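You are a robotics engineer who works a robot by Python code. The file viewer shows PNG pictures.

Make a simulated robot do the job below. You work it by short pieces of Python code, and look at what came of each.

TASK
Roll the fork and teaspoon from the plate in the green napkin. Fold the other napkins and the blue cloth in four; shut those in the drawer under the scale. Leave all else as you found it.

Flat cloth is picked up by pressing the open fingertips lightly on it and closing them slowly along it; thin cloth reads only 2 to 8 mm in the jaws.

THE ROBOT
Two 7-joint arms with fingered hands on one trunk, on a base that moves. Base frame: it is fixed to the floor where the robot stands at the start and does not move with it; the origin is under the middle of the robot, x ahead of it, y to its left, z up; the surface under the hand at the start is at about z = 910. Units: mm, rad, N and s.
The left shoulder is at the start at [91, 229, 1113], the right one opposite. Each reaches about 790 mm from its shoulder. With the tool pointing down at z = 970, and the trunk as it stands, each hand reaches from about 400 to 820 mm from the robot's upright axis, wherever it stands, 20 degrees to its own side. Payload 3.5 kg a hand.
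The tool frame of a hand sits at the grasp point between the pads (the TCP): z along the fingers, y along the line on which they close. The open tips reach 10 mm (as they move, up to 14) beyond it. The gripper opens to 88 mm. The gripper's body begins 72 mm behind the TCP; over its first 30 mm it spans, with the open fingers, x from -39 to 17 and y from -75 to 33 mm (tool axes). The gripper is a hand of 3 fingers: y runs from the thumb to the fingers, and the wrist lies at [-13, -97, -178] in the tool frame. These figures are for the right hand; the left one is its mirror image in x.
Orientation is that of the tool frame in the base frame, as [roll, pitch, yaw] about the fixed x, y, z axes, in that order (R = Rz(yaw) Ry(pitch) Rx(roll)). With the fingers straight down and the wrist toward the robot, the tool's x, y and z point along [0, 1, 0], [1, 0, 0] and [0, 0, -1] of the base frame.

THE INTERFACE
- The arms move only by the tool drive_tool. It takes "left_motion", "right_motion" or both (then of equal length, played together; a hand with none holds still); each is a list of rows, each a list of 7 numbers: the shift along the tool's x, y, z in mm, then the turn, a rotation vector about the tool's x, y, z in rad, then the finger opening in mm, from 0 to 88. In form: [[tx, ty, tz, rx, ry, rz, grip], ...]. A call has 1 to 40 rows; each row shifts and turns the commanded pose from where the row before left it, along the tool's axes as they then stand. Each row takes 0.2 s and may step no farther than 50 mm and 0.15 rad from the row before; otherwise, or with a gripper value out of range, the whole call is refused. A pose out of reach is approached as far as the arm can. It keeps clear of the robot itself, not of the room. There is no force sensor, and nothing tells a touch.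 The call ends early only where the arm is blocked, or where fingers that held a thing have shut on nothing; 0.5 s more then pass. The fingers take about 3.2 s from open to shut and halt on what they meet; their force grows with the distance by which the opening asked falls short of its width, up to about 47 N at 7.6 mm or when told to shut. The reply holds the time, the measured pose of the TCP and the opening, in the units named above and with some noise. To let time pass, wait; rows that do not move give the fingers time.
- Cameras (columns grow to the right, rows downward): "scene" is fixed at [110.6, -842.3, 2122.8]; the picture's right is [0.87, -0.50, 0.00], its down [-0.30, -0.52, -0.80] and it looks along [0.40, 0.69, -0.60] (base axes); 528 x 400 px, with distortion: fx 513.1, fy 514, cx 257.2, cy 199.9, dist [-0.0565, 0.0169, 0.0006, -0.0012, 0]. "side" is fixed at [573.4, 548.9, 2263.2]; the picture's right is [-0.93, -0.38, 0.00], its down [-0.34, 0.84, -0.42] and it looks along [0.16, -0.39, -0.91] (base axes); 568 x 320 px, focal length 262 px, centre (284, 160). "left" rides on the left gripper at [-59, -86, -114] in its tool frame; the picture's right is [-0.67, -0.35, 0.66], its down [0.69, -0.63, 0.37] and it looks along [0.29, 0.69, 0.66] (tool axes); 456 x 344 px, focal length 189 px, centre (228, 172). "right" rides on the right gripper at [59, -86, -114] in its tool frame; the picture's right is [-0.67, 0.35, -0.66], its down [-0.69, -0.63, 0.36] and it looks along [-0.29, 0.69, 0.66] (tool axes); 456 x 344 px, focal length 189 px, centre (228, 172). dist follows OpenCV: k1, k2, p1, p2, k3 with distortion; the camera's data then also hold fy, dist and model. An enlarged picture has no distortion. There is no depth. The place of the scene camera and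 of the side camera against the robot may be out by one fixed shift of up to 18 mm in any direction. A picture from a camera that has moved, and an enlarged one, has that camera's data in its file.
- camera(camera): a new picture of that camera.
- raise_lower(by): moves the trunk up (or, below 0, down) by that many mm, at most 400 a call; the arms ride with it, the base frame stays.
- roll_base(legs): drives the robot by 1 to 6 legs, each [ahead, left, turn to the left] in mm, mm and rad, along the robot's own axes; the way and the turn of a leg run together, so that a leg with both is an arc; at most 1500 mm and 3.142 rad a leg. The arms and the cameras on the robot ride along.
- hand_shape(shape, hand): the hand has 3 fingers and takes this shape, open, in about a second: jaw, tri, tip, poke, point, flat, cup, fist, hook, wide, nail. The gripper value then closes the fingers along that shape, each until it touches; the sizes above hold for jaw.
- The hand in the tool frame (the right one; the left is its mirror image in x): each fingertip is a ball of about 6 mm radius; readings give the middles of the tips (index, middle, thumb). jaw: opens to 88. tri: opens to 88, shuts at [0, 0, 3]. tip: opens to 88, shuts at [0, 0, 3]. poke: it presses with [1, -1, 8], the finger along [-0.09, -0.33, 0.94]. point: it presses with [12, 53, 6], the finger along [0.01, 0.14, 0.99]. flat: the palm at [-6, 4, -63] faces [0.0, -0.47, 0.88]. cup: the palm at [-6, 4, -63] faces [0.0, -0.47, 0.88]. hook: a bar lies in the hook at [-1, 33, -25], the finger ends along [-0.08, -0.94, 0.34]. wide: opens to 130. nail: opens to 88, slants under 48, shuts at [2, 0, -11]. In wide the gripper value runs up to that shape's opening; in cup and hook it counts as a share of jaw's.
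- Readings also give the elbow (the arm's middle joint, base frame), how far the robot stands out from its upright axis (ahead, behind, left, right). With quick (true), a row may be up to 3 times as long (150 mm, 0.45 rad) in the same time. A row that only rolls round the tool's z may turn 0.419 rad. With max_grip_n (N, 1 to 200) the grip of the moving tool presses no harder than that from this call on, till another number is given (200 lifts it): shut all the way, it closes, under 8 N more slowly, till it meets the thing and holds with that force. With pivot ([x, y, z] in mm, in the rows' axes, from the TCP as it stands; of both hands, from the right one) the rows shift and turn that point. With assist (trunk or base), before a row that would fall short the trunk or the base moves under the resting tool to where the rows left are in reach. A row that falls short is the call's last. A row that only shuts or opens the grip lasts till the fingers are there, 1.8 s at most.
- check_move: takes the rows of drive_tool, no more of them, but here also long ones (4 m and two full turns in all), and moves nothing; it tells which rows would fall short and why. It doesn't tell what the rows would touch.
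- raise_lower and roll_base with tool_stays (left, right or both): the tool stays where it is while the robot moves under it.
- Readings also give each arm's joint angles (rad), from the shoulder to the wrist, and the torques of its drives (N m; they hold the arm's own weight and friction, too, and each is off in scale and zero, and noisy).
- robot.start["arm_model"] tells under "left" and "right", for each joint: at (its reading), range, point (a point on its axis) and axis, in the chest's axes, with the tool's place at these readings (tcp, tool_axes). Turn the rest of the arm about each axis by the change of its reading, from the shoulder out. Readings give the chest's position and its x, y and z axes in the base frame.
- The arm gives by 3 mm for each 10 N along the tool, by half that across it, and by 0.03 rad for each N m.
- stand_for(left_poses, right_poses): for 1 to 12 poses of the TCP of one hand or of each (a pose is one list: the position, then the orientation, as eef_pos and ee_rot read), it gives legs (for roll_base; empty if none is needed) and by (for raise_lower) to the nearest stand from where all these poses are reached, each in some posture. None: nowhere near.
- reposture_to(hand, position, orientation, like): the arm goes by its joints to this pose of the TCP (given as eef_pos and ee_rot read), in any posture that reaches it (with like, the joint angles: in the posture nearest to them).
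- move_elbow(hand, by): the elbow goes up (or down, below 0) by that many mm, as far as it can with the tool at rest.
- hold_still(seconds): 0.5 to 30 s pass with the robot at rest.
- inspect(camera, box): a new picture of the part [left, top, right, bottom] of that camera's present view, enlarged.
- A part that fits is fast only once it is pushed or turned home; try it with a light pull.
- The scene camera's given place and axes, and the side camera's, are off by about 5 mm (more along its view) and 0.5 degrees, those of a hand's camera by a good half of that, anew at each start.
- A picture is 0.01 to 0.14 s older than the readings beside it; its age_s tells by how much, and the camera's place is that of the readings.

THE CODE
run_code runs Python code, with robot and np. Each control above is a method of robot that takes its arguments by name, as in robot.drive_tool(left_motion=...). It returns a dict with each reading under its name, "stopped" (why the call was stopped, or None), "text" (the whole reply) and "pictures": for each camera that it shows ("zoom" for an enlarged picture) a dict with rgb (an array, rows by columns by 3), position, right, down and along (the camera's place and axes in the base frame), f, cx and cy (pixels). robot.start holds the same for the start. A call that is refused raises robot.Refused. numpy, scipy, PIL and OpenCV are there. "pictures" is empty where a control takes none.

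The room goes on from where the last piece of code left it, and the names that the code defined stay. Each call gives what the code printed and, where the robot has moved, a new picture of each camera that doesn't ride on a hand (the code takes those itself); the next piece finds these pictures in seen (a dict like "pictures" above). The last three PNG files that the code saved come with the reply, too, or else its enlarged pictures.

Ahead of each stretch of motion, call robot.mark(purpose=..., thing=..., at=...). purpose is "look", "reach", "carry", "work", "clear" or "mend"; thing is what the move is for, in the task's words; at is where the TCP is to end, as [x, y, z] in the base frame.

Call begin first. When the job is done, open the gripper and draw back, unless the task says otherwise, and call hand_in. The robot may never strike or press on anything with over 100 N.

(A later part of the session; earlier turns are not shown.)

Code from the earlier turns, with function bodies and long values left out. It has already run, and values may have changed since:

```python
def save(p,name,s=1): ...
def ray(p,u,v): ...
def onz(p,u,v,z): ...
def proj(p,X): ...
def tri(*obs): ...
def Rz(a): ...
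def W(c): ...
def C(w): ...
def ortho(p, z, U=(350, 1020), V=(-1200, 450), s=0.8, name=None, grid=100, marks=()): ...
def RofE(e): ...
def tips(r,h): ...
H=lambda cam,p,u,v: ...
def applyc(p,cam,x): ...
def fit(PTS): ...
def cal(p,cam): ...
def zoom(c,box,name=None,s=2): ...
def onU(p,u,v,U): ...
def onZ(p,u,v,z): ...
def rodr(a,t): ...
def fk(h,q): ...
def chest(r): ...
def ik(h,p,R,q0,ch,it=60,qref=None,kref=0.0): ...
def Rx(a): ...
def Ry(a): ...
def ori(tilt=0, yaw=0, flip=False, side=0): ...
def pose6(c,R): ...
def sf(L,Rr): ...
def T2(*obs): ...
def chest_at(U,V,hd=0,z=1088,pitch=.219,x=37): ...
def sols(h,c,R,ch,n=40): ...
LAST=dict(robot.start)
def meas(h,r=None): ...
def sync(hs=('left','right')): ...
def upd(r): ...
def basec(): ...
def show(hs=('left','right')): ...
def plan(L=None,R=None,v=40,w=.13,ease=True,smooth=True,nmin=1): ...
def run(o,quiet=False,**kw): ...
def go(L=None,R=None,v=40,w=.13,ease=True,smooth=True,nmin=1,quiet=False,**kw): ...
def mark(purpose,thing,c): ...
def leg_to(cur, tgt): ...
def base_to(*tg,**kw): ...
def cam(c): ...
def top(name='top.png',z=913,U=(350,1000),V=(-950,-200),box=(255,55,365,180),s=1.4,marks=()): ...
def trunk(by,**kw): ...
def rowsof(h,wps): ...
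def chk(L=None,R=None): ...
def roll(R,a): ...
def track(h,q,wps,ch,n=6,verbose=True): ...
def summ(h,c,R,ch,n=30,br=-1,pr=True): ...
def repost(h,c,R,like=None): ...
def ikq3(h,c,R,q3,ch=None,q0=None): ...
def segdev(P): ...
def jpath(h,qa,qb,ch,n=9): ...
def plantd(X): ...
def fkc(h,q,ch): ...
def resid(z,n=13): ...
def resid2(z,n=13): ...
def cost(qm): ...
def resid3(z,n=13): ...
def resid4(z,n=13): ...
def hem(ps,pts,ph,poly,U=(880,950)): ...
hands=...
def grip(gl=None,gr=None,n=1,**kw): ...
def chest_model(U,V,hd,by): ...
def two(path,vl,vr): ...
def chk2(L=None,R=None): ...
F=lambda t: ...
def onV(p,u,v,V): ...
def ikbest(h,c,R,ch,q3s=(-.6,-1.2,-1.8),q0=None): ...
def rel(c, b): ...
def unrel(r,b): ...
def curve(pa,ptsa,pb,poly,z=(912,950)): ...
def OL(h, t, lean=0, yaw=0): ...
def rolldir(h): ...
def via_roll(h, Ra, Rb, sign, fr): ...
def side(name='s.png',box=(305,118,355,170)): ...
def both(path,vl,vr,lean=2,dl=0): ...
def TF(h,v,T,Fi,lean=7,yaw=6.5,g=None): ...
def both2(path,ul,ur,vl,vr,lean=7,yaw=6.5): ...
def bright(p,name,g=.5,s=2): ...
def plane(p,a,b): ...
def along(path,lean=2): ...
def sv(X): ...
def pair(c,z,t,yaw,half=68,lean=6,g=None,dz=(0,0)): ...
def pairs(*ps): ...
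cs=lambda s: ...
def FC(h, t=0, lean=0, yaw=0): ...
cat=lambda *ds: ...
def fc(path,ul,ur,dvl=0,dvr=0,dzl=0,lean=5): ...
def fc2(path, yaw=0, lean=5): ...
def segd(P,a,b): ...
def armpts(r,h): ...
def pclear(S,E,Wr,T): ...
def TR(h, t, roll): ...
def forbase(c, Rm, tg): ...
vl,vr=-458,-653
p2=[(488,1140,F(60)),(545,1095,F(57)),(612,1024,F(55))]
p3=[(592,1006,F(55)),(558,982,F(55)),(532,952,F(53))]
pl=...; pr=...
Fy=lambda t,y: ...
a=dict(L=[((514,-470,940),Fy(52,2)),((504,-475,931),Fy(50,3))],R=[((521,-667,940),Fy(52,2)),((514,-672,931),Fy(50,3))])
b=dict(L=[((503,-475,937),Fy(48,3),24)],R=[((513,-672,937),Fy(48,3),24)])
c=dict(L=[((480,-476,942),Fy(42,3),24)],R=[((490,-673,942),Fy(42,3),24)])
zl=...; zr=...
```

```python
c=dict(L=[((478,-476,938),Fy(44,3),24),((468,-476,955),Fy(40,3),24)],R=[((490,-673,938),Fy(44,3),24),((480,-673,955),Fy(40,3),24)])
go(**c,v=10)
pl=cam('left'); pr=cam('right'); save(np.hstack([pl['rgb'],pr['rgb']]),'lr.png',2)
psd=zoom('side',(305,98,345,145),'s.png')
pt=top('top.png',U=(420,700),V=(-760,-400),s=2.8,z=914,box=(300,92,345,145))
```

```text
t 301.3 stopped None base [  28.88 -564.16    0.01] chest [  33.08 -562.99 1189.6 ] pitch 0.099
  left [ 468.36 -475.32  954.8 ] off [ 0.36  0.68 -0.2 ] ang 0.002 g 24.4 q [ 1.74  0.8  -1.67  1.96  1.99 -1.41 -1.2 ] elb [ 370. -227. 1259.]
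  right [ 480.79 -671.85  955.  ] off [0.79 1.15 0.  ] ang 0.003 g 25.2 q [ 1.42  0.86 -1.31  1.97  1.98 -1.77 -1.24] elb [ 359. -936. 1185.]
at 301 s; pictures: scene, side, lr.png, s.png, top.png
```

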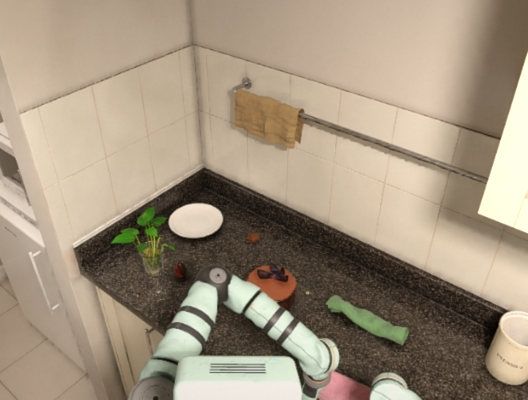

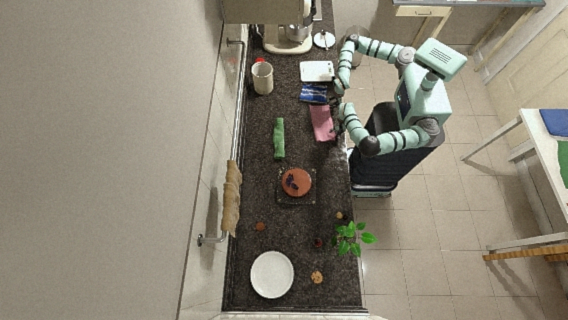

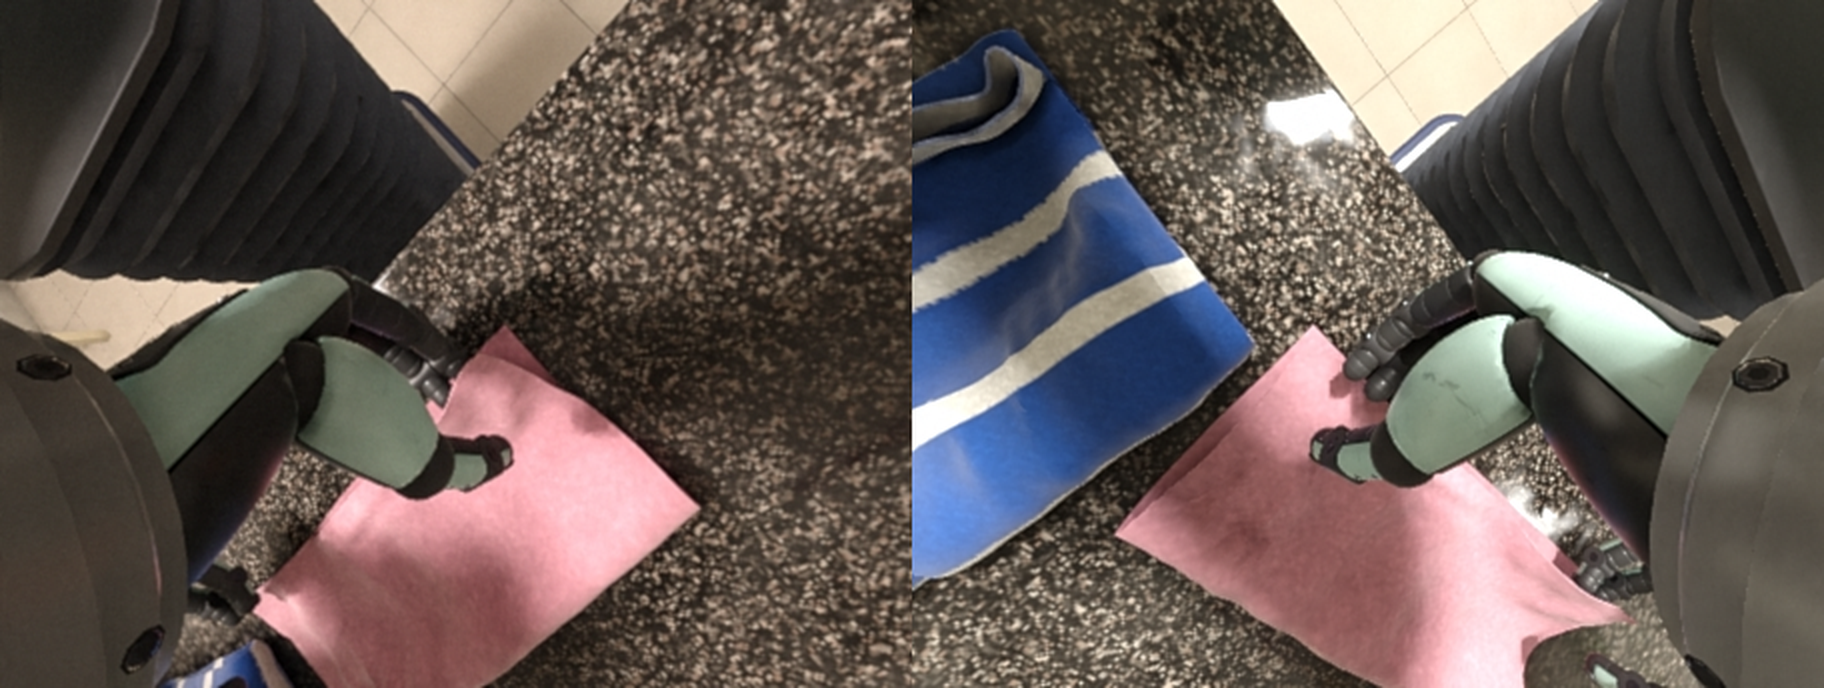

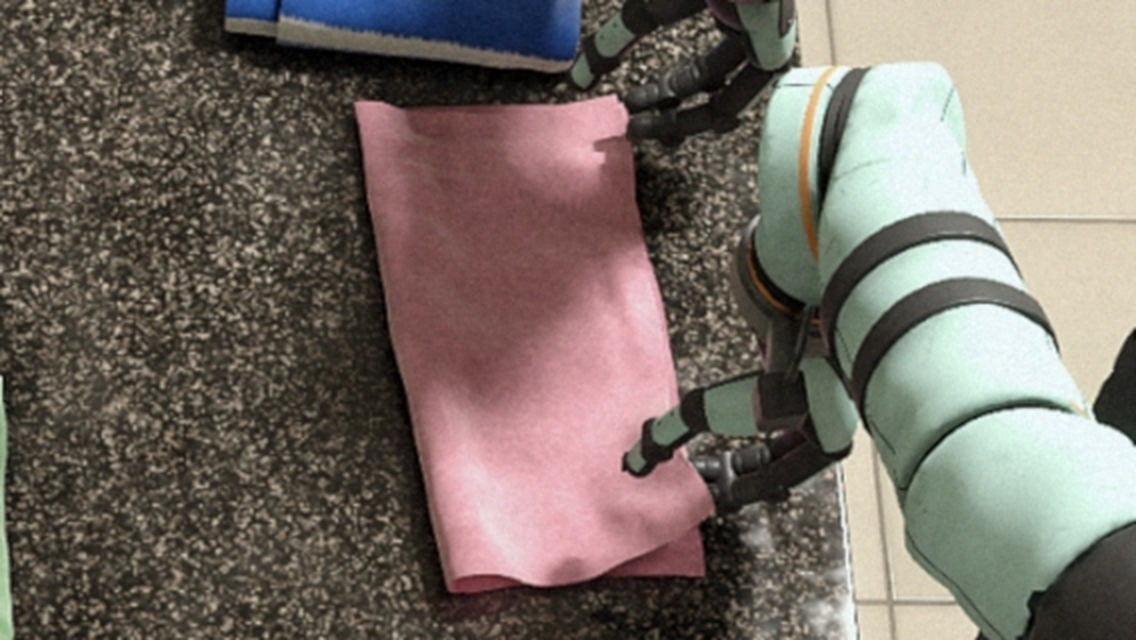

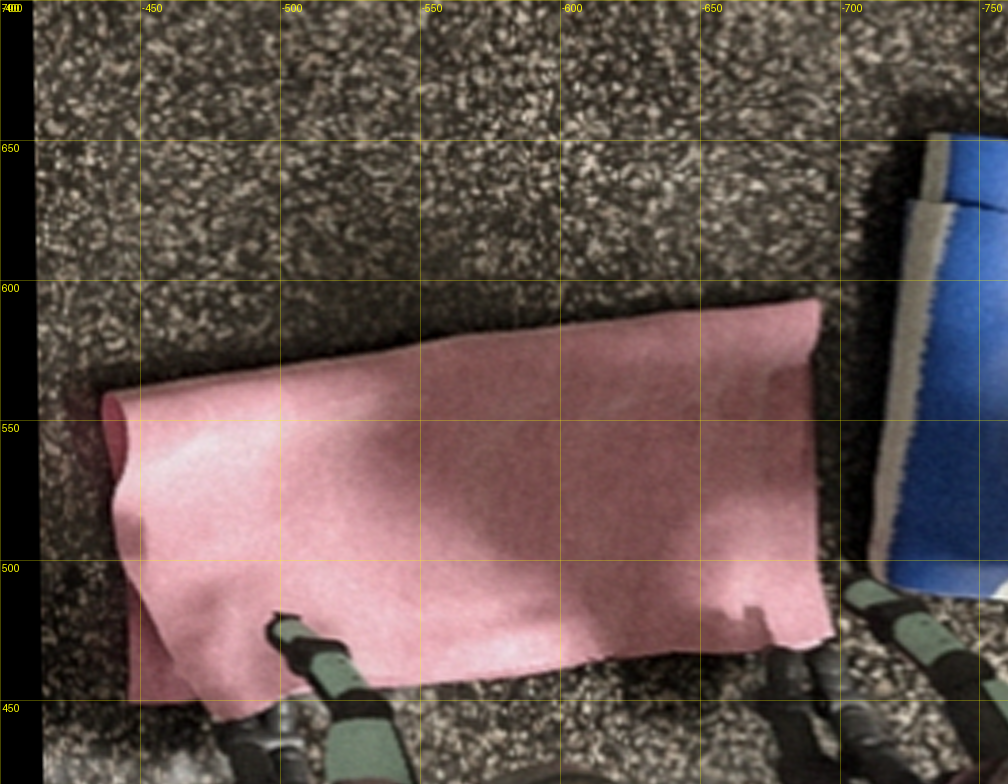

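```python
c=dict(L=[((470,-476,944),Fy(12,3),24),((463,-476,946),Fy(-4,3),24)],R=[((490,-668,975),TR('right',28,160),24),((510,-650,990),TR('right',15,135),24)])
if chk2(**c):
    go(**c,v=15,w=.12)
    pl=cam('left'); pr=cam('right'); save(np.hstack([pl['rgb'],pr['rgb']]),'lr.png',2)
    pt=top('top.png',U=(400,680),V=(-760,-400),s=2.8,z=914,box=(300,92,350,145))
```

```text
t 303.9 stopped None base [  28.88 -564.16    0.01] chest [  33.32 -563.19 1189.7 ] pitch 0.099
  left [ 464.3  -475.57  944.  ] off [ 1.3   0.43 -2.  ] ang 0.038 g 24.4 q [ 1.39  0.56 -1.21  1.28  2.85 -2.34 -1.18] elb [ 379. -263. 1145.]
  right [ 510.15 -649.08  989.6 ] off [ 0.15  0.92 -0.4 ] ang 0.003 g 25.2 q [ 1.42  0.86 -1.2   1.59  2.41 -1.56 -1.  ] elb [ 360. -936. 1188.]
at 304 s; pictures: scene, side, lr.png, top.png
```

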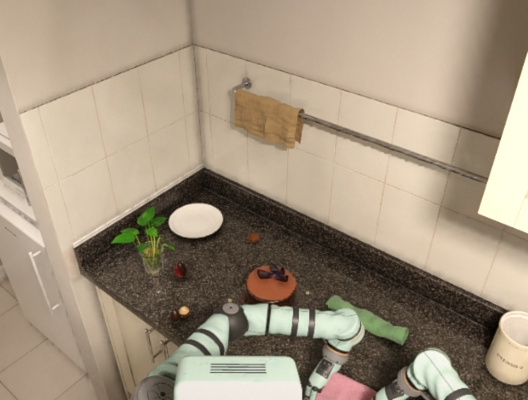

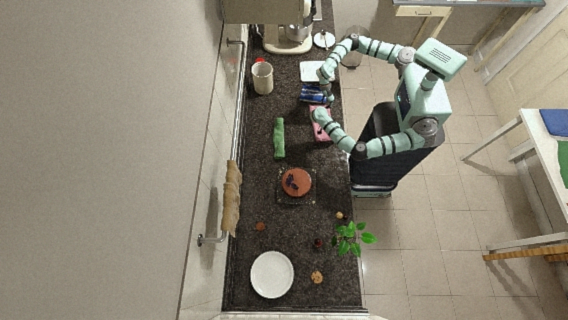

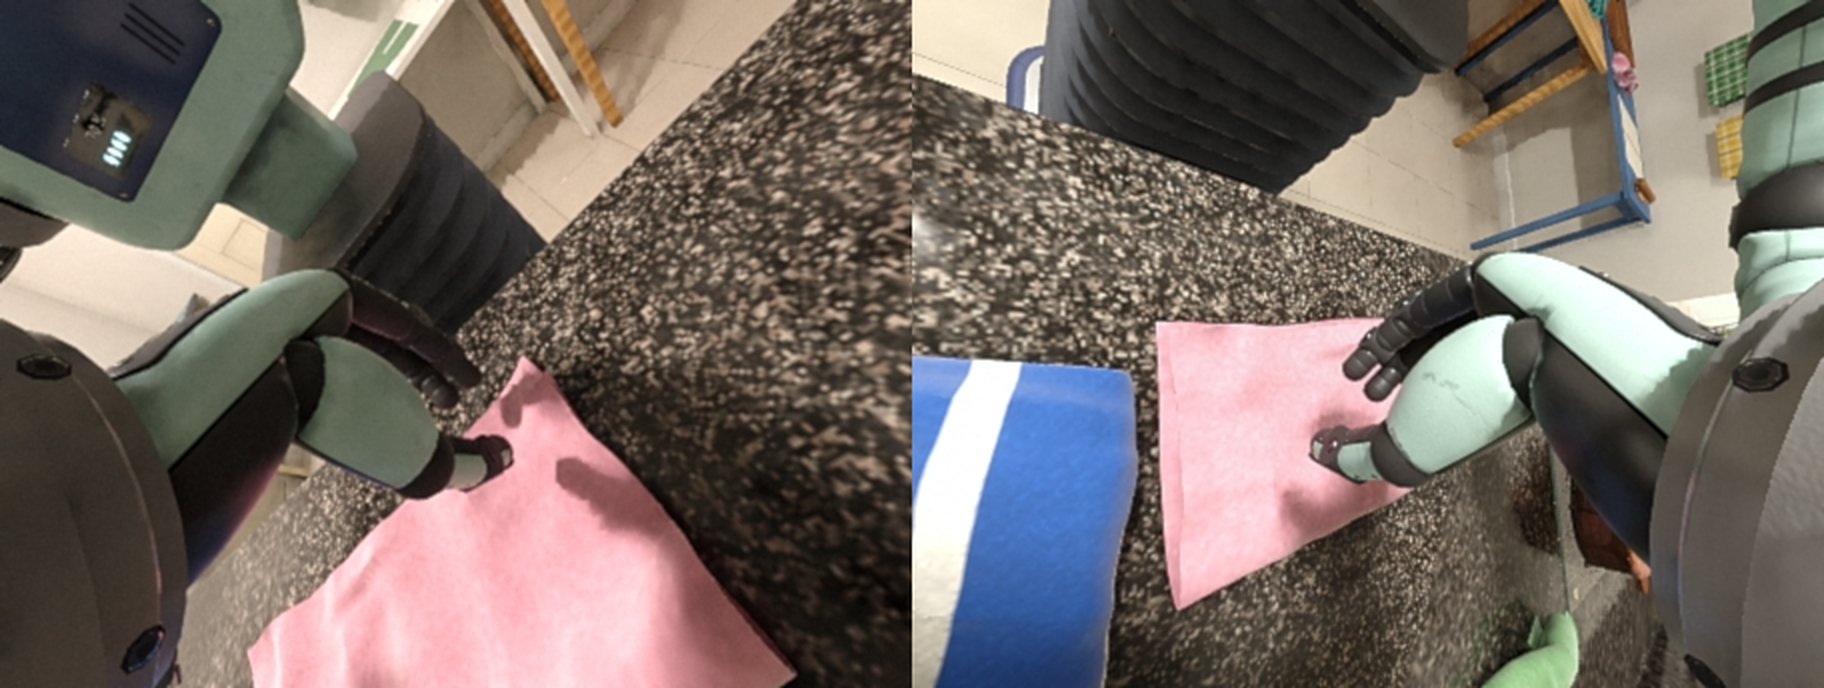

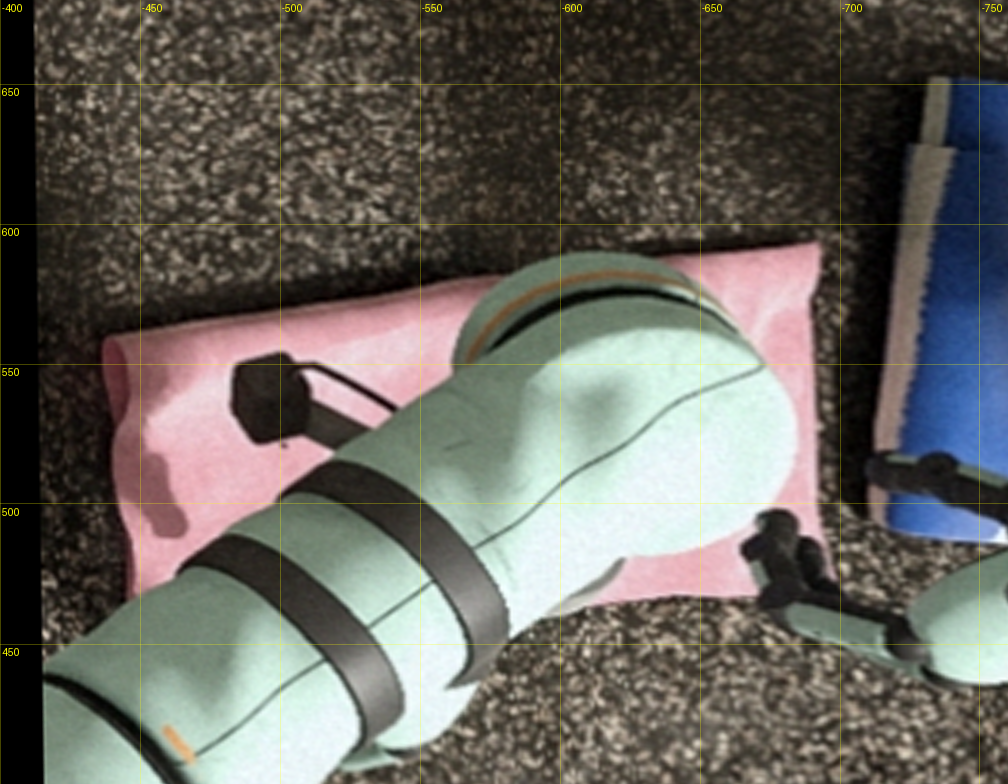

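```python
print('cornerL',onZ(pl,526/2,355/2,914),onZ(pl,529/2,361/2,916),'foldL',onZ(pl,797/2,677/2,920),'cornerR',onZ(pr,(1156-912)/2,321/2,913),onZ(pr,(1178-912)/2,611/2,918))
tr=dict(L=[((466,-468,968),TR('left',4,150),22),((468,-464,965),FC('left',0,4,-14),22)],R=[((530,-600,995),TR('right',8,110),22),((545,-500,975),FC('right',0,4,6),22)])
pk=fc2([(469,-464,546,-458,950,0),(469,-464,546,-458,934,0)],yaw=6,lean=4)
dn=fc2([(469,-464,546,-458,920,0)],yaw=6,lean=4)
ca=fc2([(470,-468,547,-462,936,0),(475,-515,552,-508,975,8),(482,-580,559,-573,982,20),(488,-640,565,-633,952,30),(491,-668,568,-661,931,32),(493,-690,570,-683,947,28)],yaw=6)
ok=chk2(**cat(tr,pk,dn,ca)); print(ok)
if ok:
    mark('reach','pink napkin',(546,-458,920))
    go(**cat(tr,pk),v=28)
    pl,pr=hands('h.png')
    pt=top('top.png',U=(400,680),V=(-720,-360),s=2.8,z=914,box=(300,98,350,150))
    print(C(tips(LAST,'left')),C(tips(LAST,'right')))
```

```text
cornerL [ 435.97 -452.85  914.  ] [ 441.47 -452.58  916.  ] foldL [ 561.97 -437.16  920.  ] cornerR [ 467.51 -699.88  913.  ] [ 593.54 -691.98  918.  ]
True
t 308.0 stopped None base [  28.88 -564.16    0.01] chest [  33.21 -561.54 1189.8 ] pitch 0.099
  left [ 470.48 -463.16  932.2 ] off [ 1.48  0.84 -1.8 ] ang 0.032 g 22.9 q [ 1.    0.98 -0.97  1.95  1.76 -1.14 -0.14] elb [ 297. -125. 1110.]
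  right [ 547.14 -457.25  933.4 ] off [ 1.14  0.75 -0.6 ] ang 0.007 g 20.9 q [ 1.48  0.34 -1.3   1.11  2.11 -1.08 -0.5 ] elb [ 389. -787. 1150.]
[[ 468.18 -481.03  928.96]
 [ 482.51 -479.19  930.22]
 [ 468.22 -444.91  930.16]] [[ 540.66 -440.98  928.76]
 [ 554.03 -439.01  930.53]
 [ 549.73 -475.39  930.44]]
at 308 s; pictures: scene, side, h.png, top.png
```

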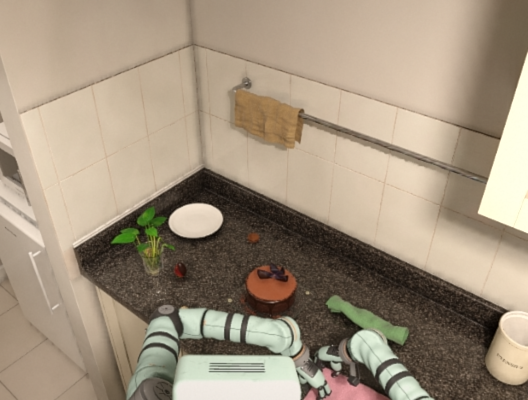

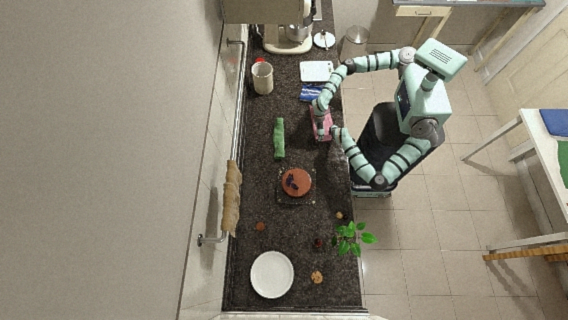

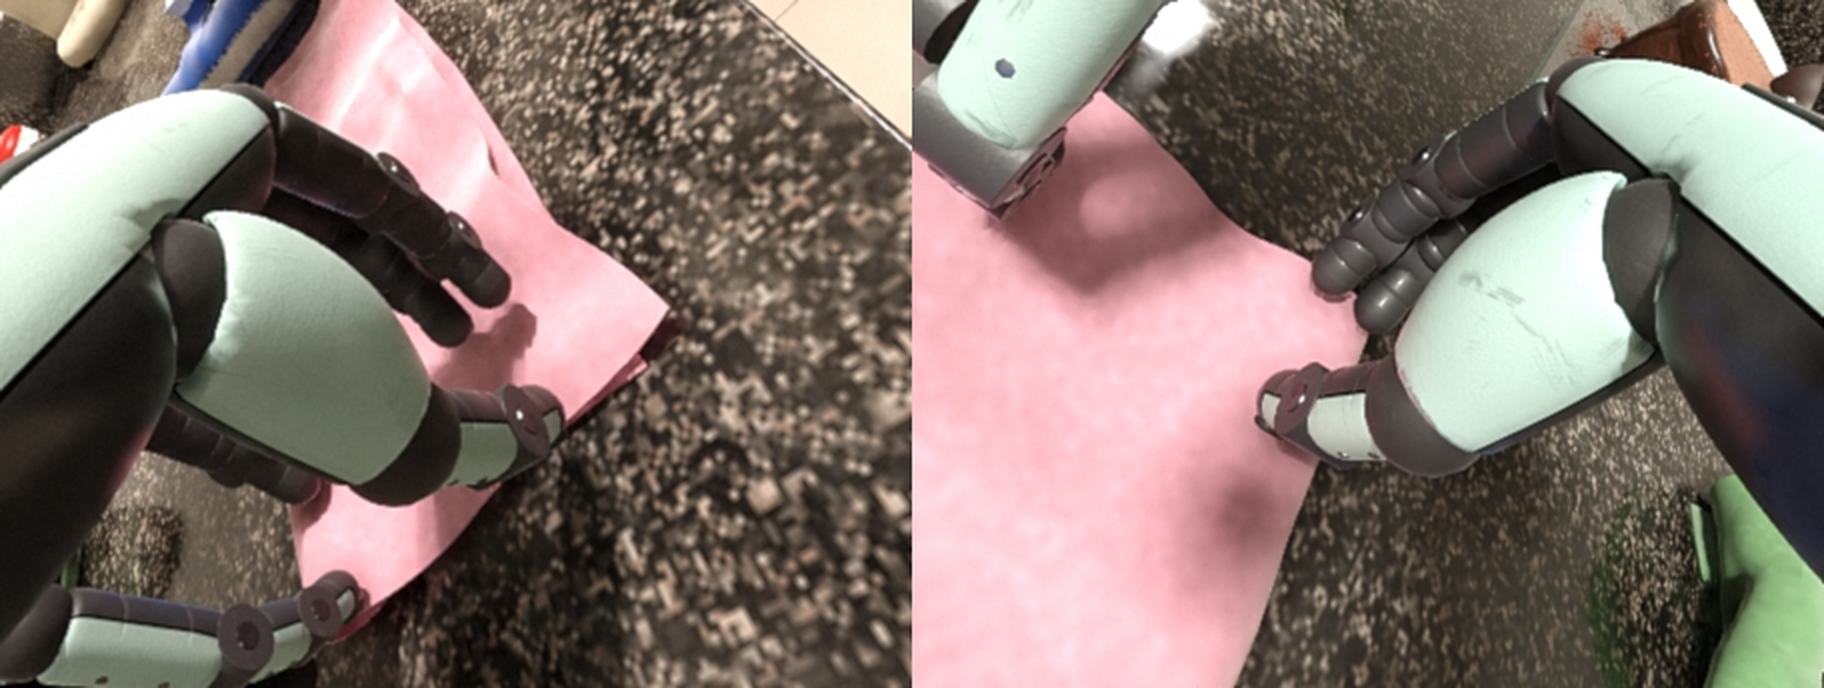

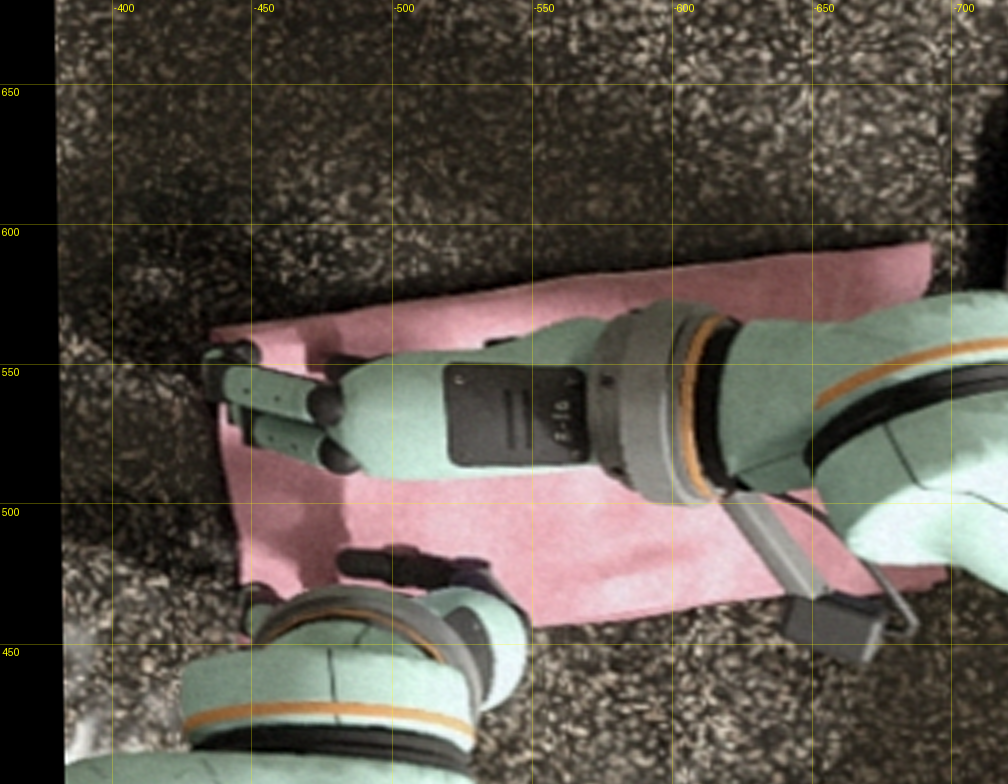

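```python
sync(['left'])
print(onZ(pl,668/2,307/2,917),onZ(pl,647/2,370/2,913))
go(L=[((468,-465,920.4),FC('left',0,4,6))],R=[((544,-459.5,919.8),FC('right',0,4,6))],v=6)
mark('work','pink napkin: fold in four',(568,-661,931))
grip(0,0,n=2,max_grip_n=10)
print(C(tips(LAST,'left')),C(tips(LAST,'right')))
hands('h0.png')
go(**fc2([(469,-468,545,-462.5,936,0),(470,-484,546,-478.5,956,3)],yaw=6),v=12)
hands('h.png'); zoom('side',(305,112,350,150),'s.png')
```

```text
[ 436.51 -452.52  917.  ] [ 449.01 -446.32  913.  ]
t 309.3 stopped None base [  28.88 -564.16    0.01] chest [  32.02 -561.84 1189.9 ] pitch 0.098
  left [ 468.52 -465.73  922.  ] off [ 0.52 -0.73  1.6 ] ang 0.010 g 23.2 q [ 1.    0.96 -0.98  1.92  1.77 -1.14 -0.15] elb [ 298. -129. 1104.]
  right [ 544.03 -458.08  921.3 ] off [0.03 1.42 1.5 ] ang 0.003 g 20.9 q [ 1.45  0.34 -1.3   1.11  2.09 -1.06 -0.52] elb [ 388. -787. 1142.]
t 311.5 stopped None base [  28.88 -564.16    0.01] chest [  31.34 -562.22 1189.8 ] pitch 0.098
  left [ 467.86 -466.33  923.8 ] off [-0.14 -1.33  3.4 ] ang 0.010 g 0.0 q [ 1.    0.96 -0.98  1.93  1.77 -1.14 -0.15] elb [ 298. -129. 1105.]
  right [ 544.02 -458.94  922.  ] off [0.02 0.56 2.2 ] ang 0.002 g 0.0 q [ 1.45  0.34 -1.3   1.11  2.09 -1.06 -0.52] elb [ 387. -788. 1142.]
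[[ 461.87 -467.07  920.21]
 [ 479.22 -465.75  919.8 ]
 [ 467.2  -456.66  920.6 ]] [[ 537.64 -456.29  917.15]
 [ 552.19 -452.85  917.32]
 [ 545.17 -465.45  918.33]]
t 313.0 stopped None base [  28.88 -564.16    0.01] chest [  33.3  -561.58 1189.2 ] pitch 0.100
  left [ 470.37 -484.02  956.  ] off [ 0.37 -0.02  0.  ] ang 0.009 g 0.0 q [ 1.13  0.93 -1.01  1.95  1.78 -1.23  0.  ] elb [ 319. -145. 1128.]
  right [ 546.56 -477.92  954.9 ] off [ 0.56  0.58 -1.1 ] ang 0.006 g 0.0 q [ 1.47  0.45 -1.28  1.24  2.14 -1.04 -0.51] elb [ 390. -820. 1158.]
at 313 s; pictures: scene, side, h0.png, h.png, s.png
```

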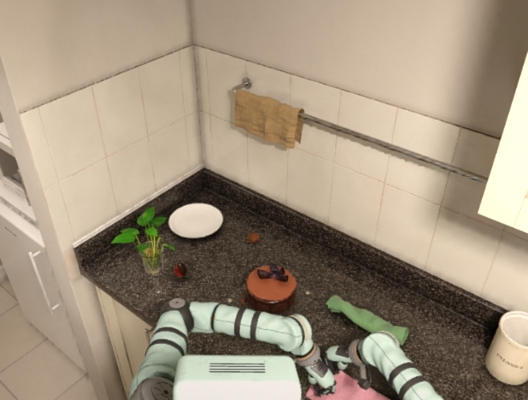

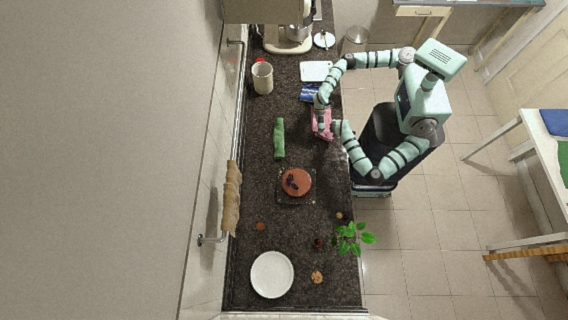

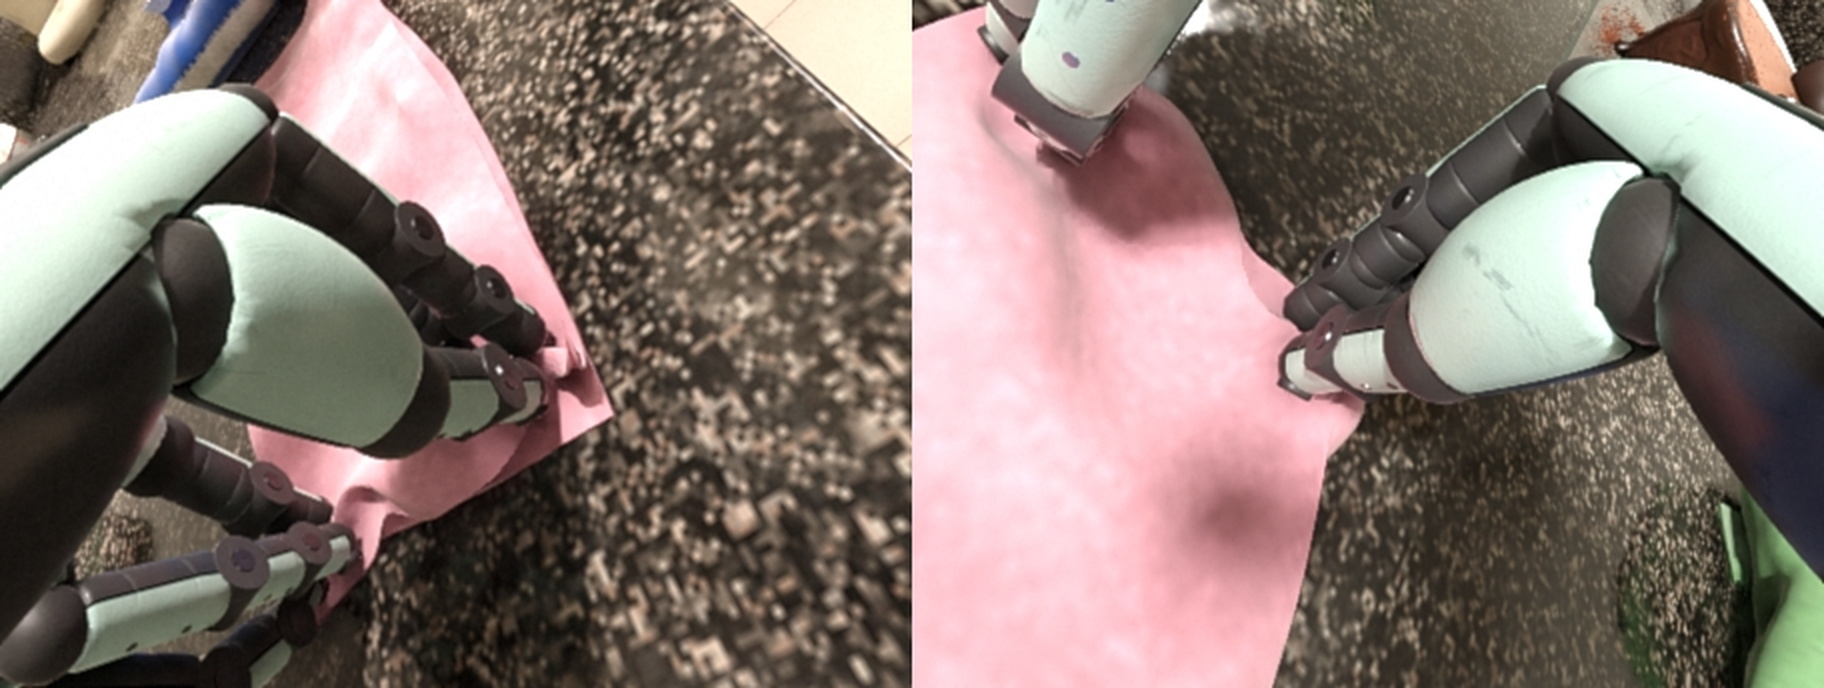

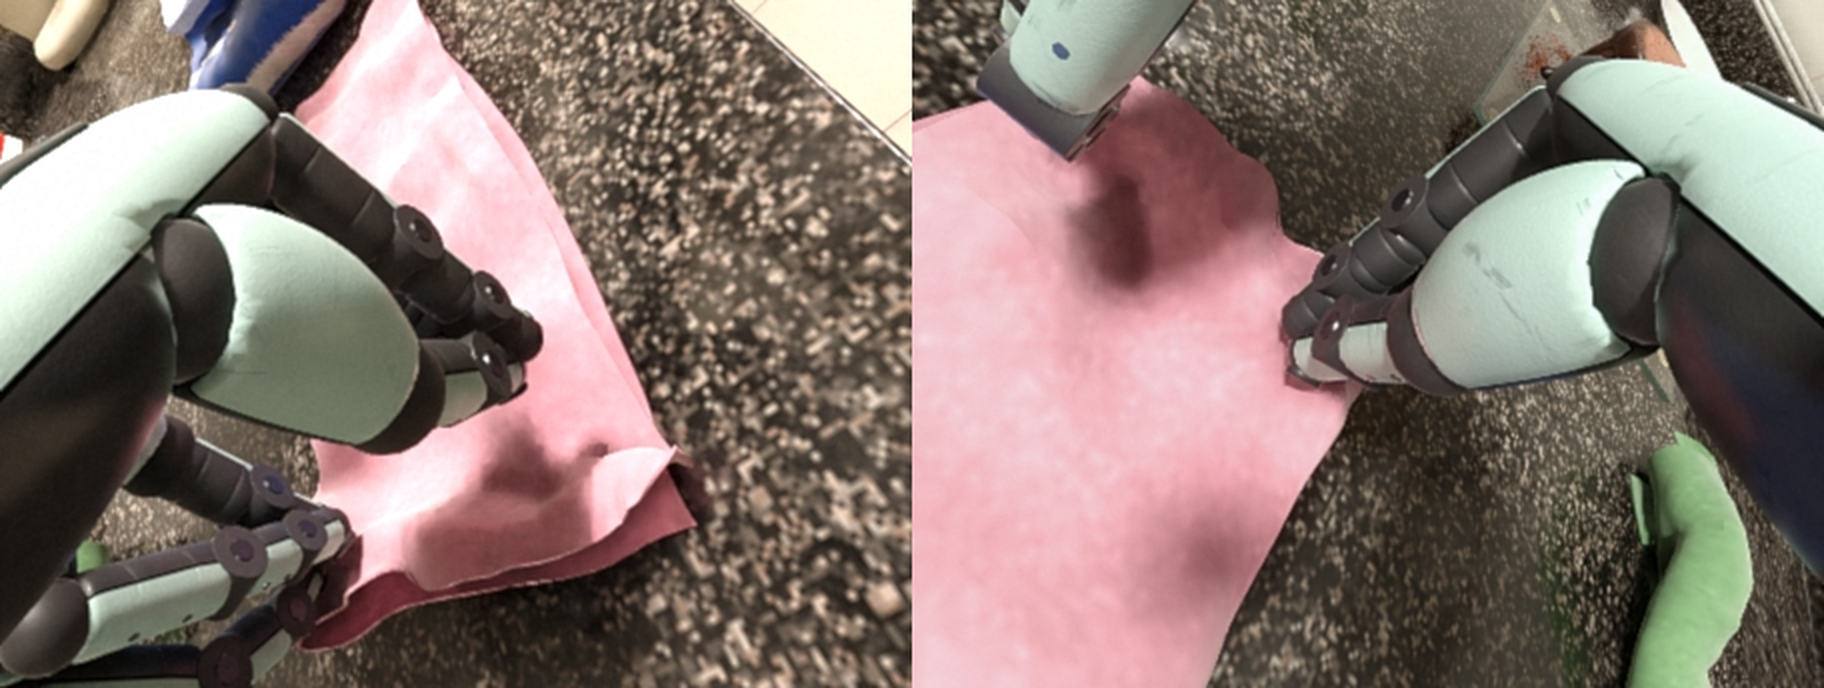

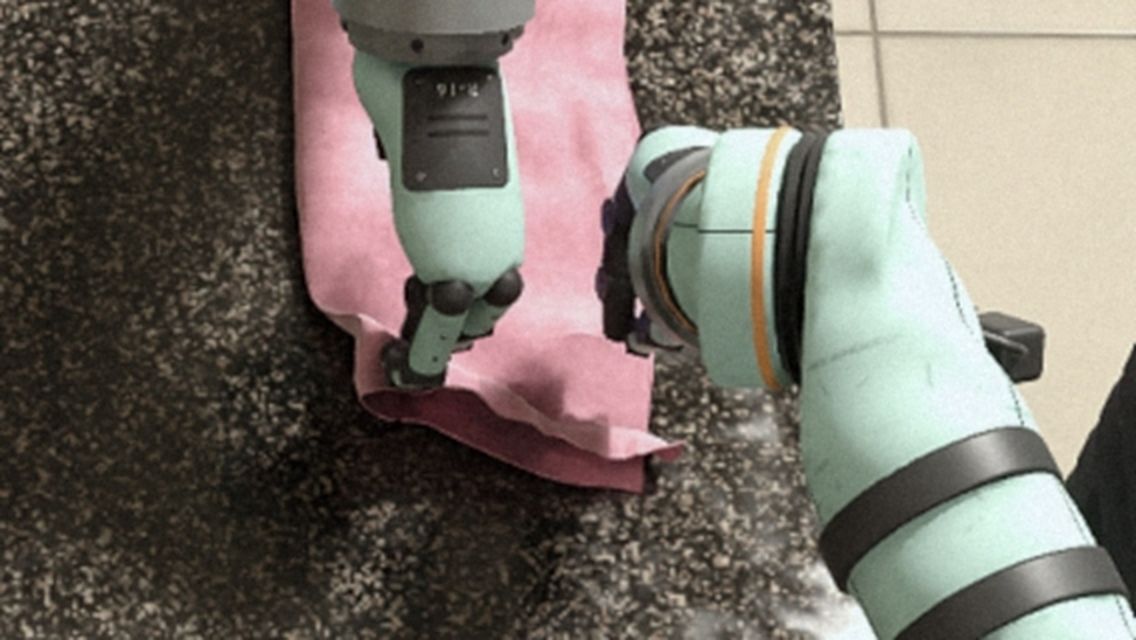

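```python
pl=zoom('left',(200,150,340,300),'l.png'); psd=zoom('side',(320,128,342,146),'s.png'); bright(psd,'s.png',.7)
ps=zoom('scene',(290,365,370,400),'sc.png')
```

```text
at 313 s; pictures: l.png, s.png, sc.png
```

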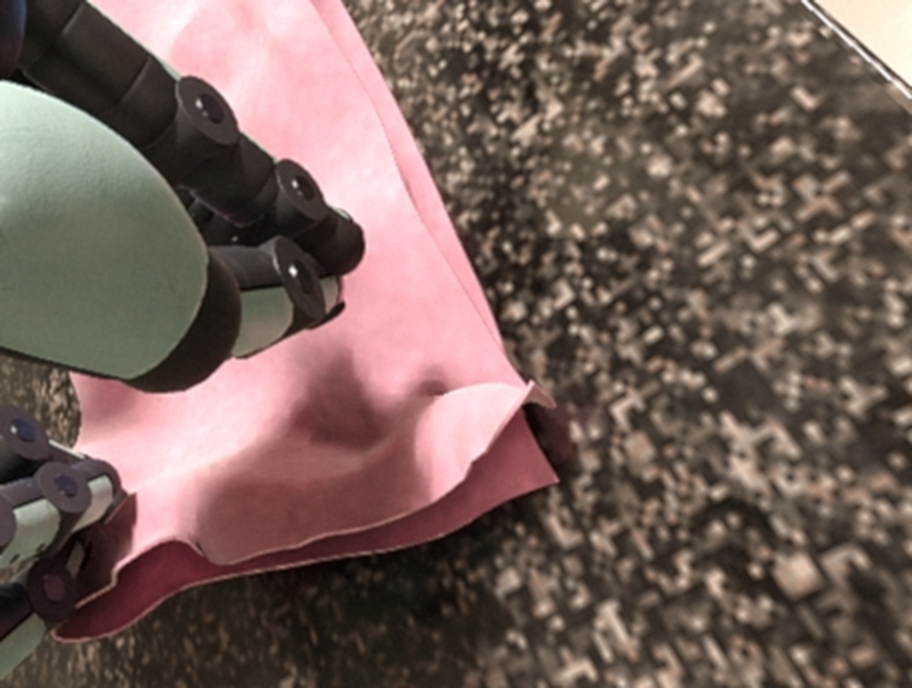

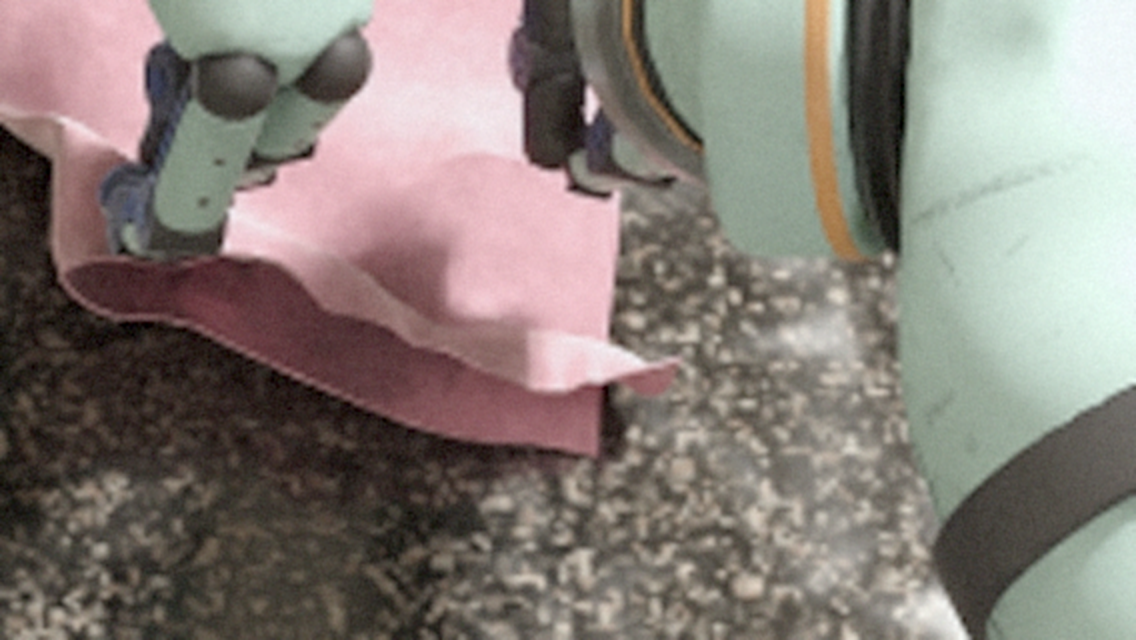

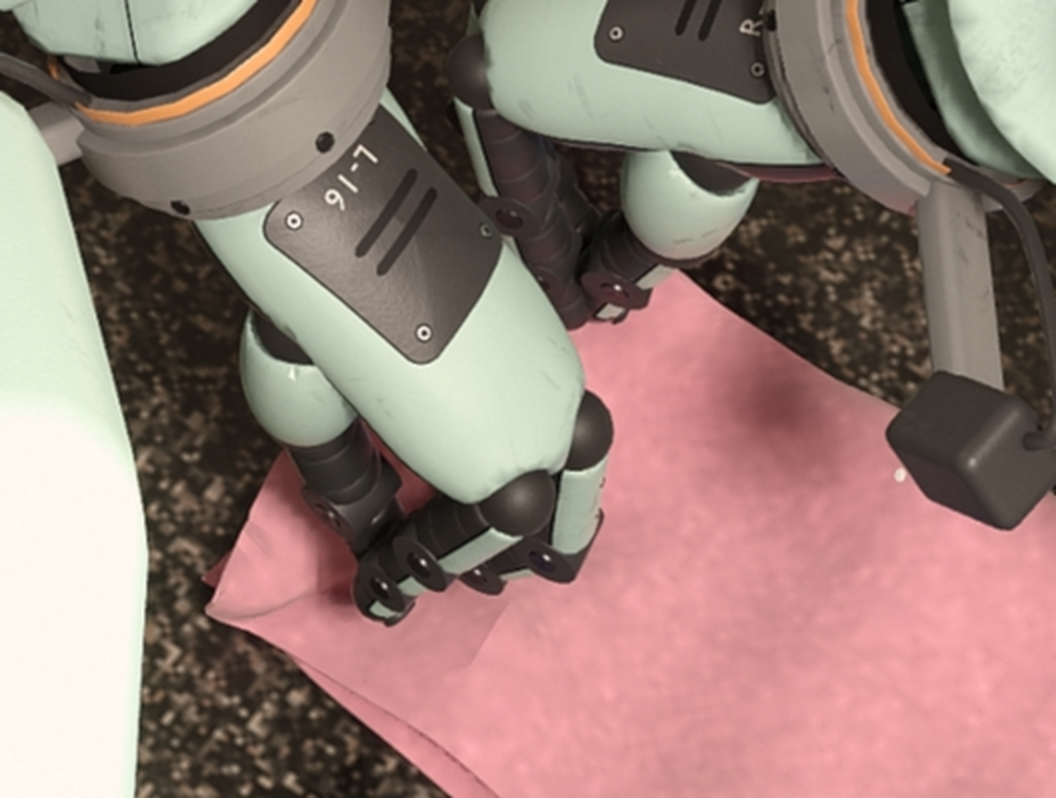

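```python
print('bot corner',T2((pl,557,484),(psd,598,457),(ps,200,580)))
print('top corner',T2((pl,555,406),(psd,660,395)), T2((pl,532,381),(psd,682,362),(ps,206,608)))
print('bottom edge'); curve(psd,[(540,450),(470,441),(410,427),(340,395),(260,358),(180,323)],pl,[(557,484),(520,496),(470,522),(420,545),(350,556),(260,572),(190,590),(150,612),(110,637),(60,640)],z=(910,960))
print('top edge'); curve(psd,[(600,385),(560,392),(530,388),(470,365),(410,342),(330,305),(280,268)],pl,[(532,385),(505,425),(485,452),(463,480),(430,505),(380,525),(300,545),(220,562),(195,545),(165,540)],z=(910,960))
```

```text
bot corner (array([ 468.09, -441.66,  910.44]), [0.9, 0.8, 0.6])
top corner (array([ 457.5 , -449.66,  919.95]), [0.7, 0.7]) (array([ 454.67, -452.32,  927.92]), [1.4, 0.9, 0.7])
bottom edge
   [ 477.9 -442.7  910. ] 1.3
   [ 490.9 -443.6  911.6] 0.2
   [ 502.2 -444.8  914.4] 0.1
   [ 515.5 -448.5  919.4] 0.1
   [ 530.7 -452.4  925.8] 0.2
   [ 546.1 -454.6  934.4] 0.0
top edge
   [ 466.1 -456.5  910. ] 2.4
   [ 474.4 -452.6  914.2] 0.0
   [ 482.3 -445.8  927.6] 0.1
   [ 494.3 -446.1  935.2] 0.2
   [ 505.5 -448.4  939.2] 0.2
   [ 520.6 -452.3  945.4] 0.2
   [ 529.3 -459.4  946.2] 0.1
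at 313 s; pictures: none, as the robot has not moved
```

```python
L_=[((476,-455,950),FC('left',-10,4,4),28),((479,-452,930),FC('left',-15,4,2),28),((480,-468.5,928.5),FC('left',-15,4,2),28),((480,-468.5,920.3),FC('left',0,4,2),28)]
ok=chk2(L=L_); print(ok)
if ok:
    mark('mend','pink napkin: pinch both layers at the corner',(480,-468.5,920.3))
    go(L=L_,v=8,w=.08)
    print(C(tips(LAST,'left')))
    pl=zoom('left',(200,150,340,300),'l.png'); psd=zoom('side',(320,128,342,146)); bright(psd,'s.png',.7)
```

```text
True
t 316.3 stopped None base [  28.88 -564.16    0.01] chest [  32.77 -562.12 1189.3 ] pitch 0.099
  left [ 480.45 -469.26  921.8 ] off [ 0.45 -0.76  1.5 ] ang 0.007 g 29.6 q [ 1.03  0.92 -0.99  1.84  1.86 -1.18 -0.26] elb [ 307. -140. 1104.]
[[ 476.52 -489.31  918.57]
 [ 491.   -488.67  919.16]
 [ 479.76 -449.67  920.07]]
at 316 s; pictures: scene, side, l.png, s.png
```

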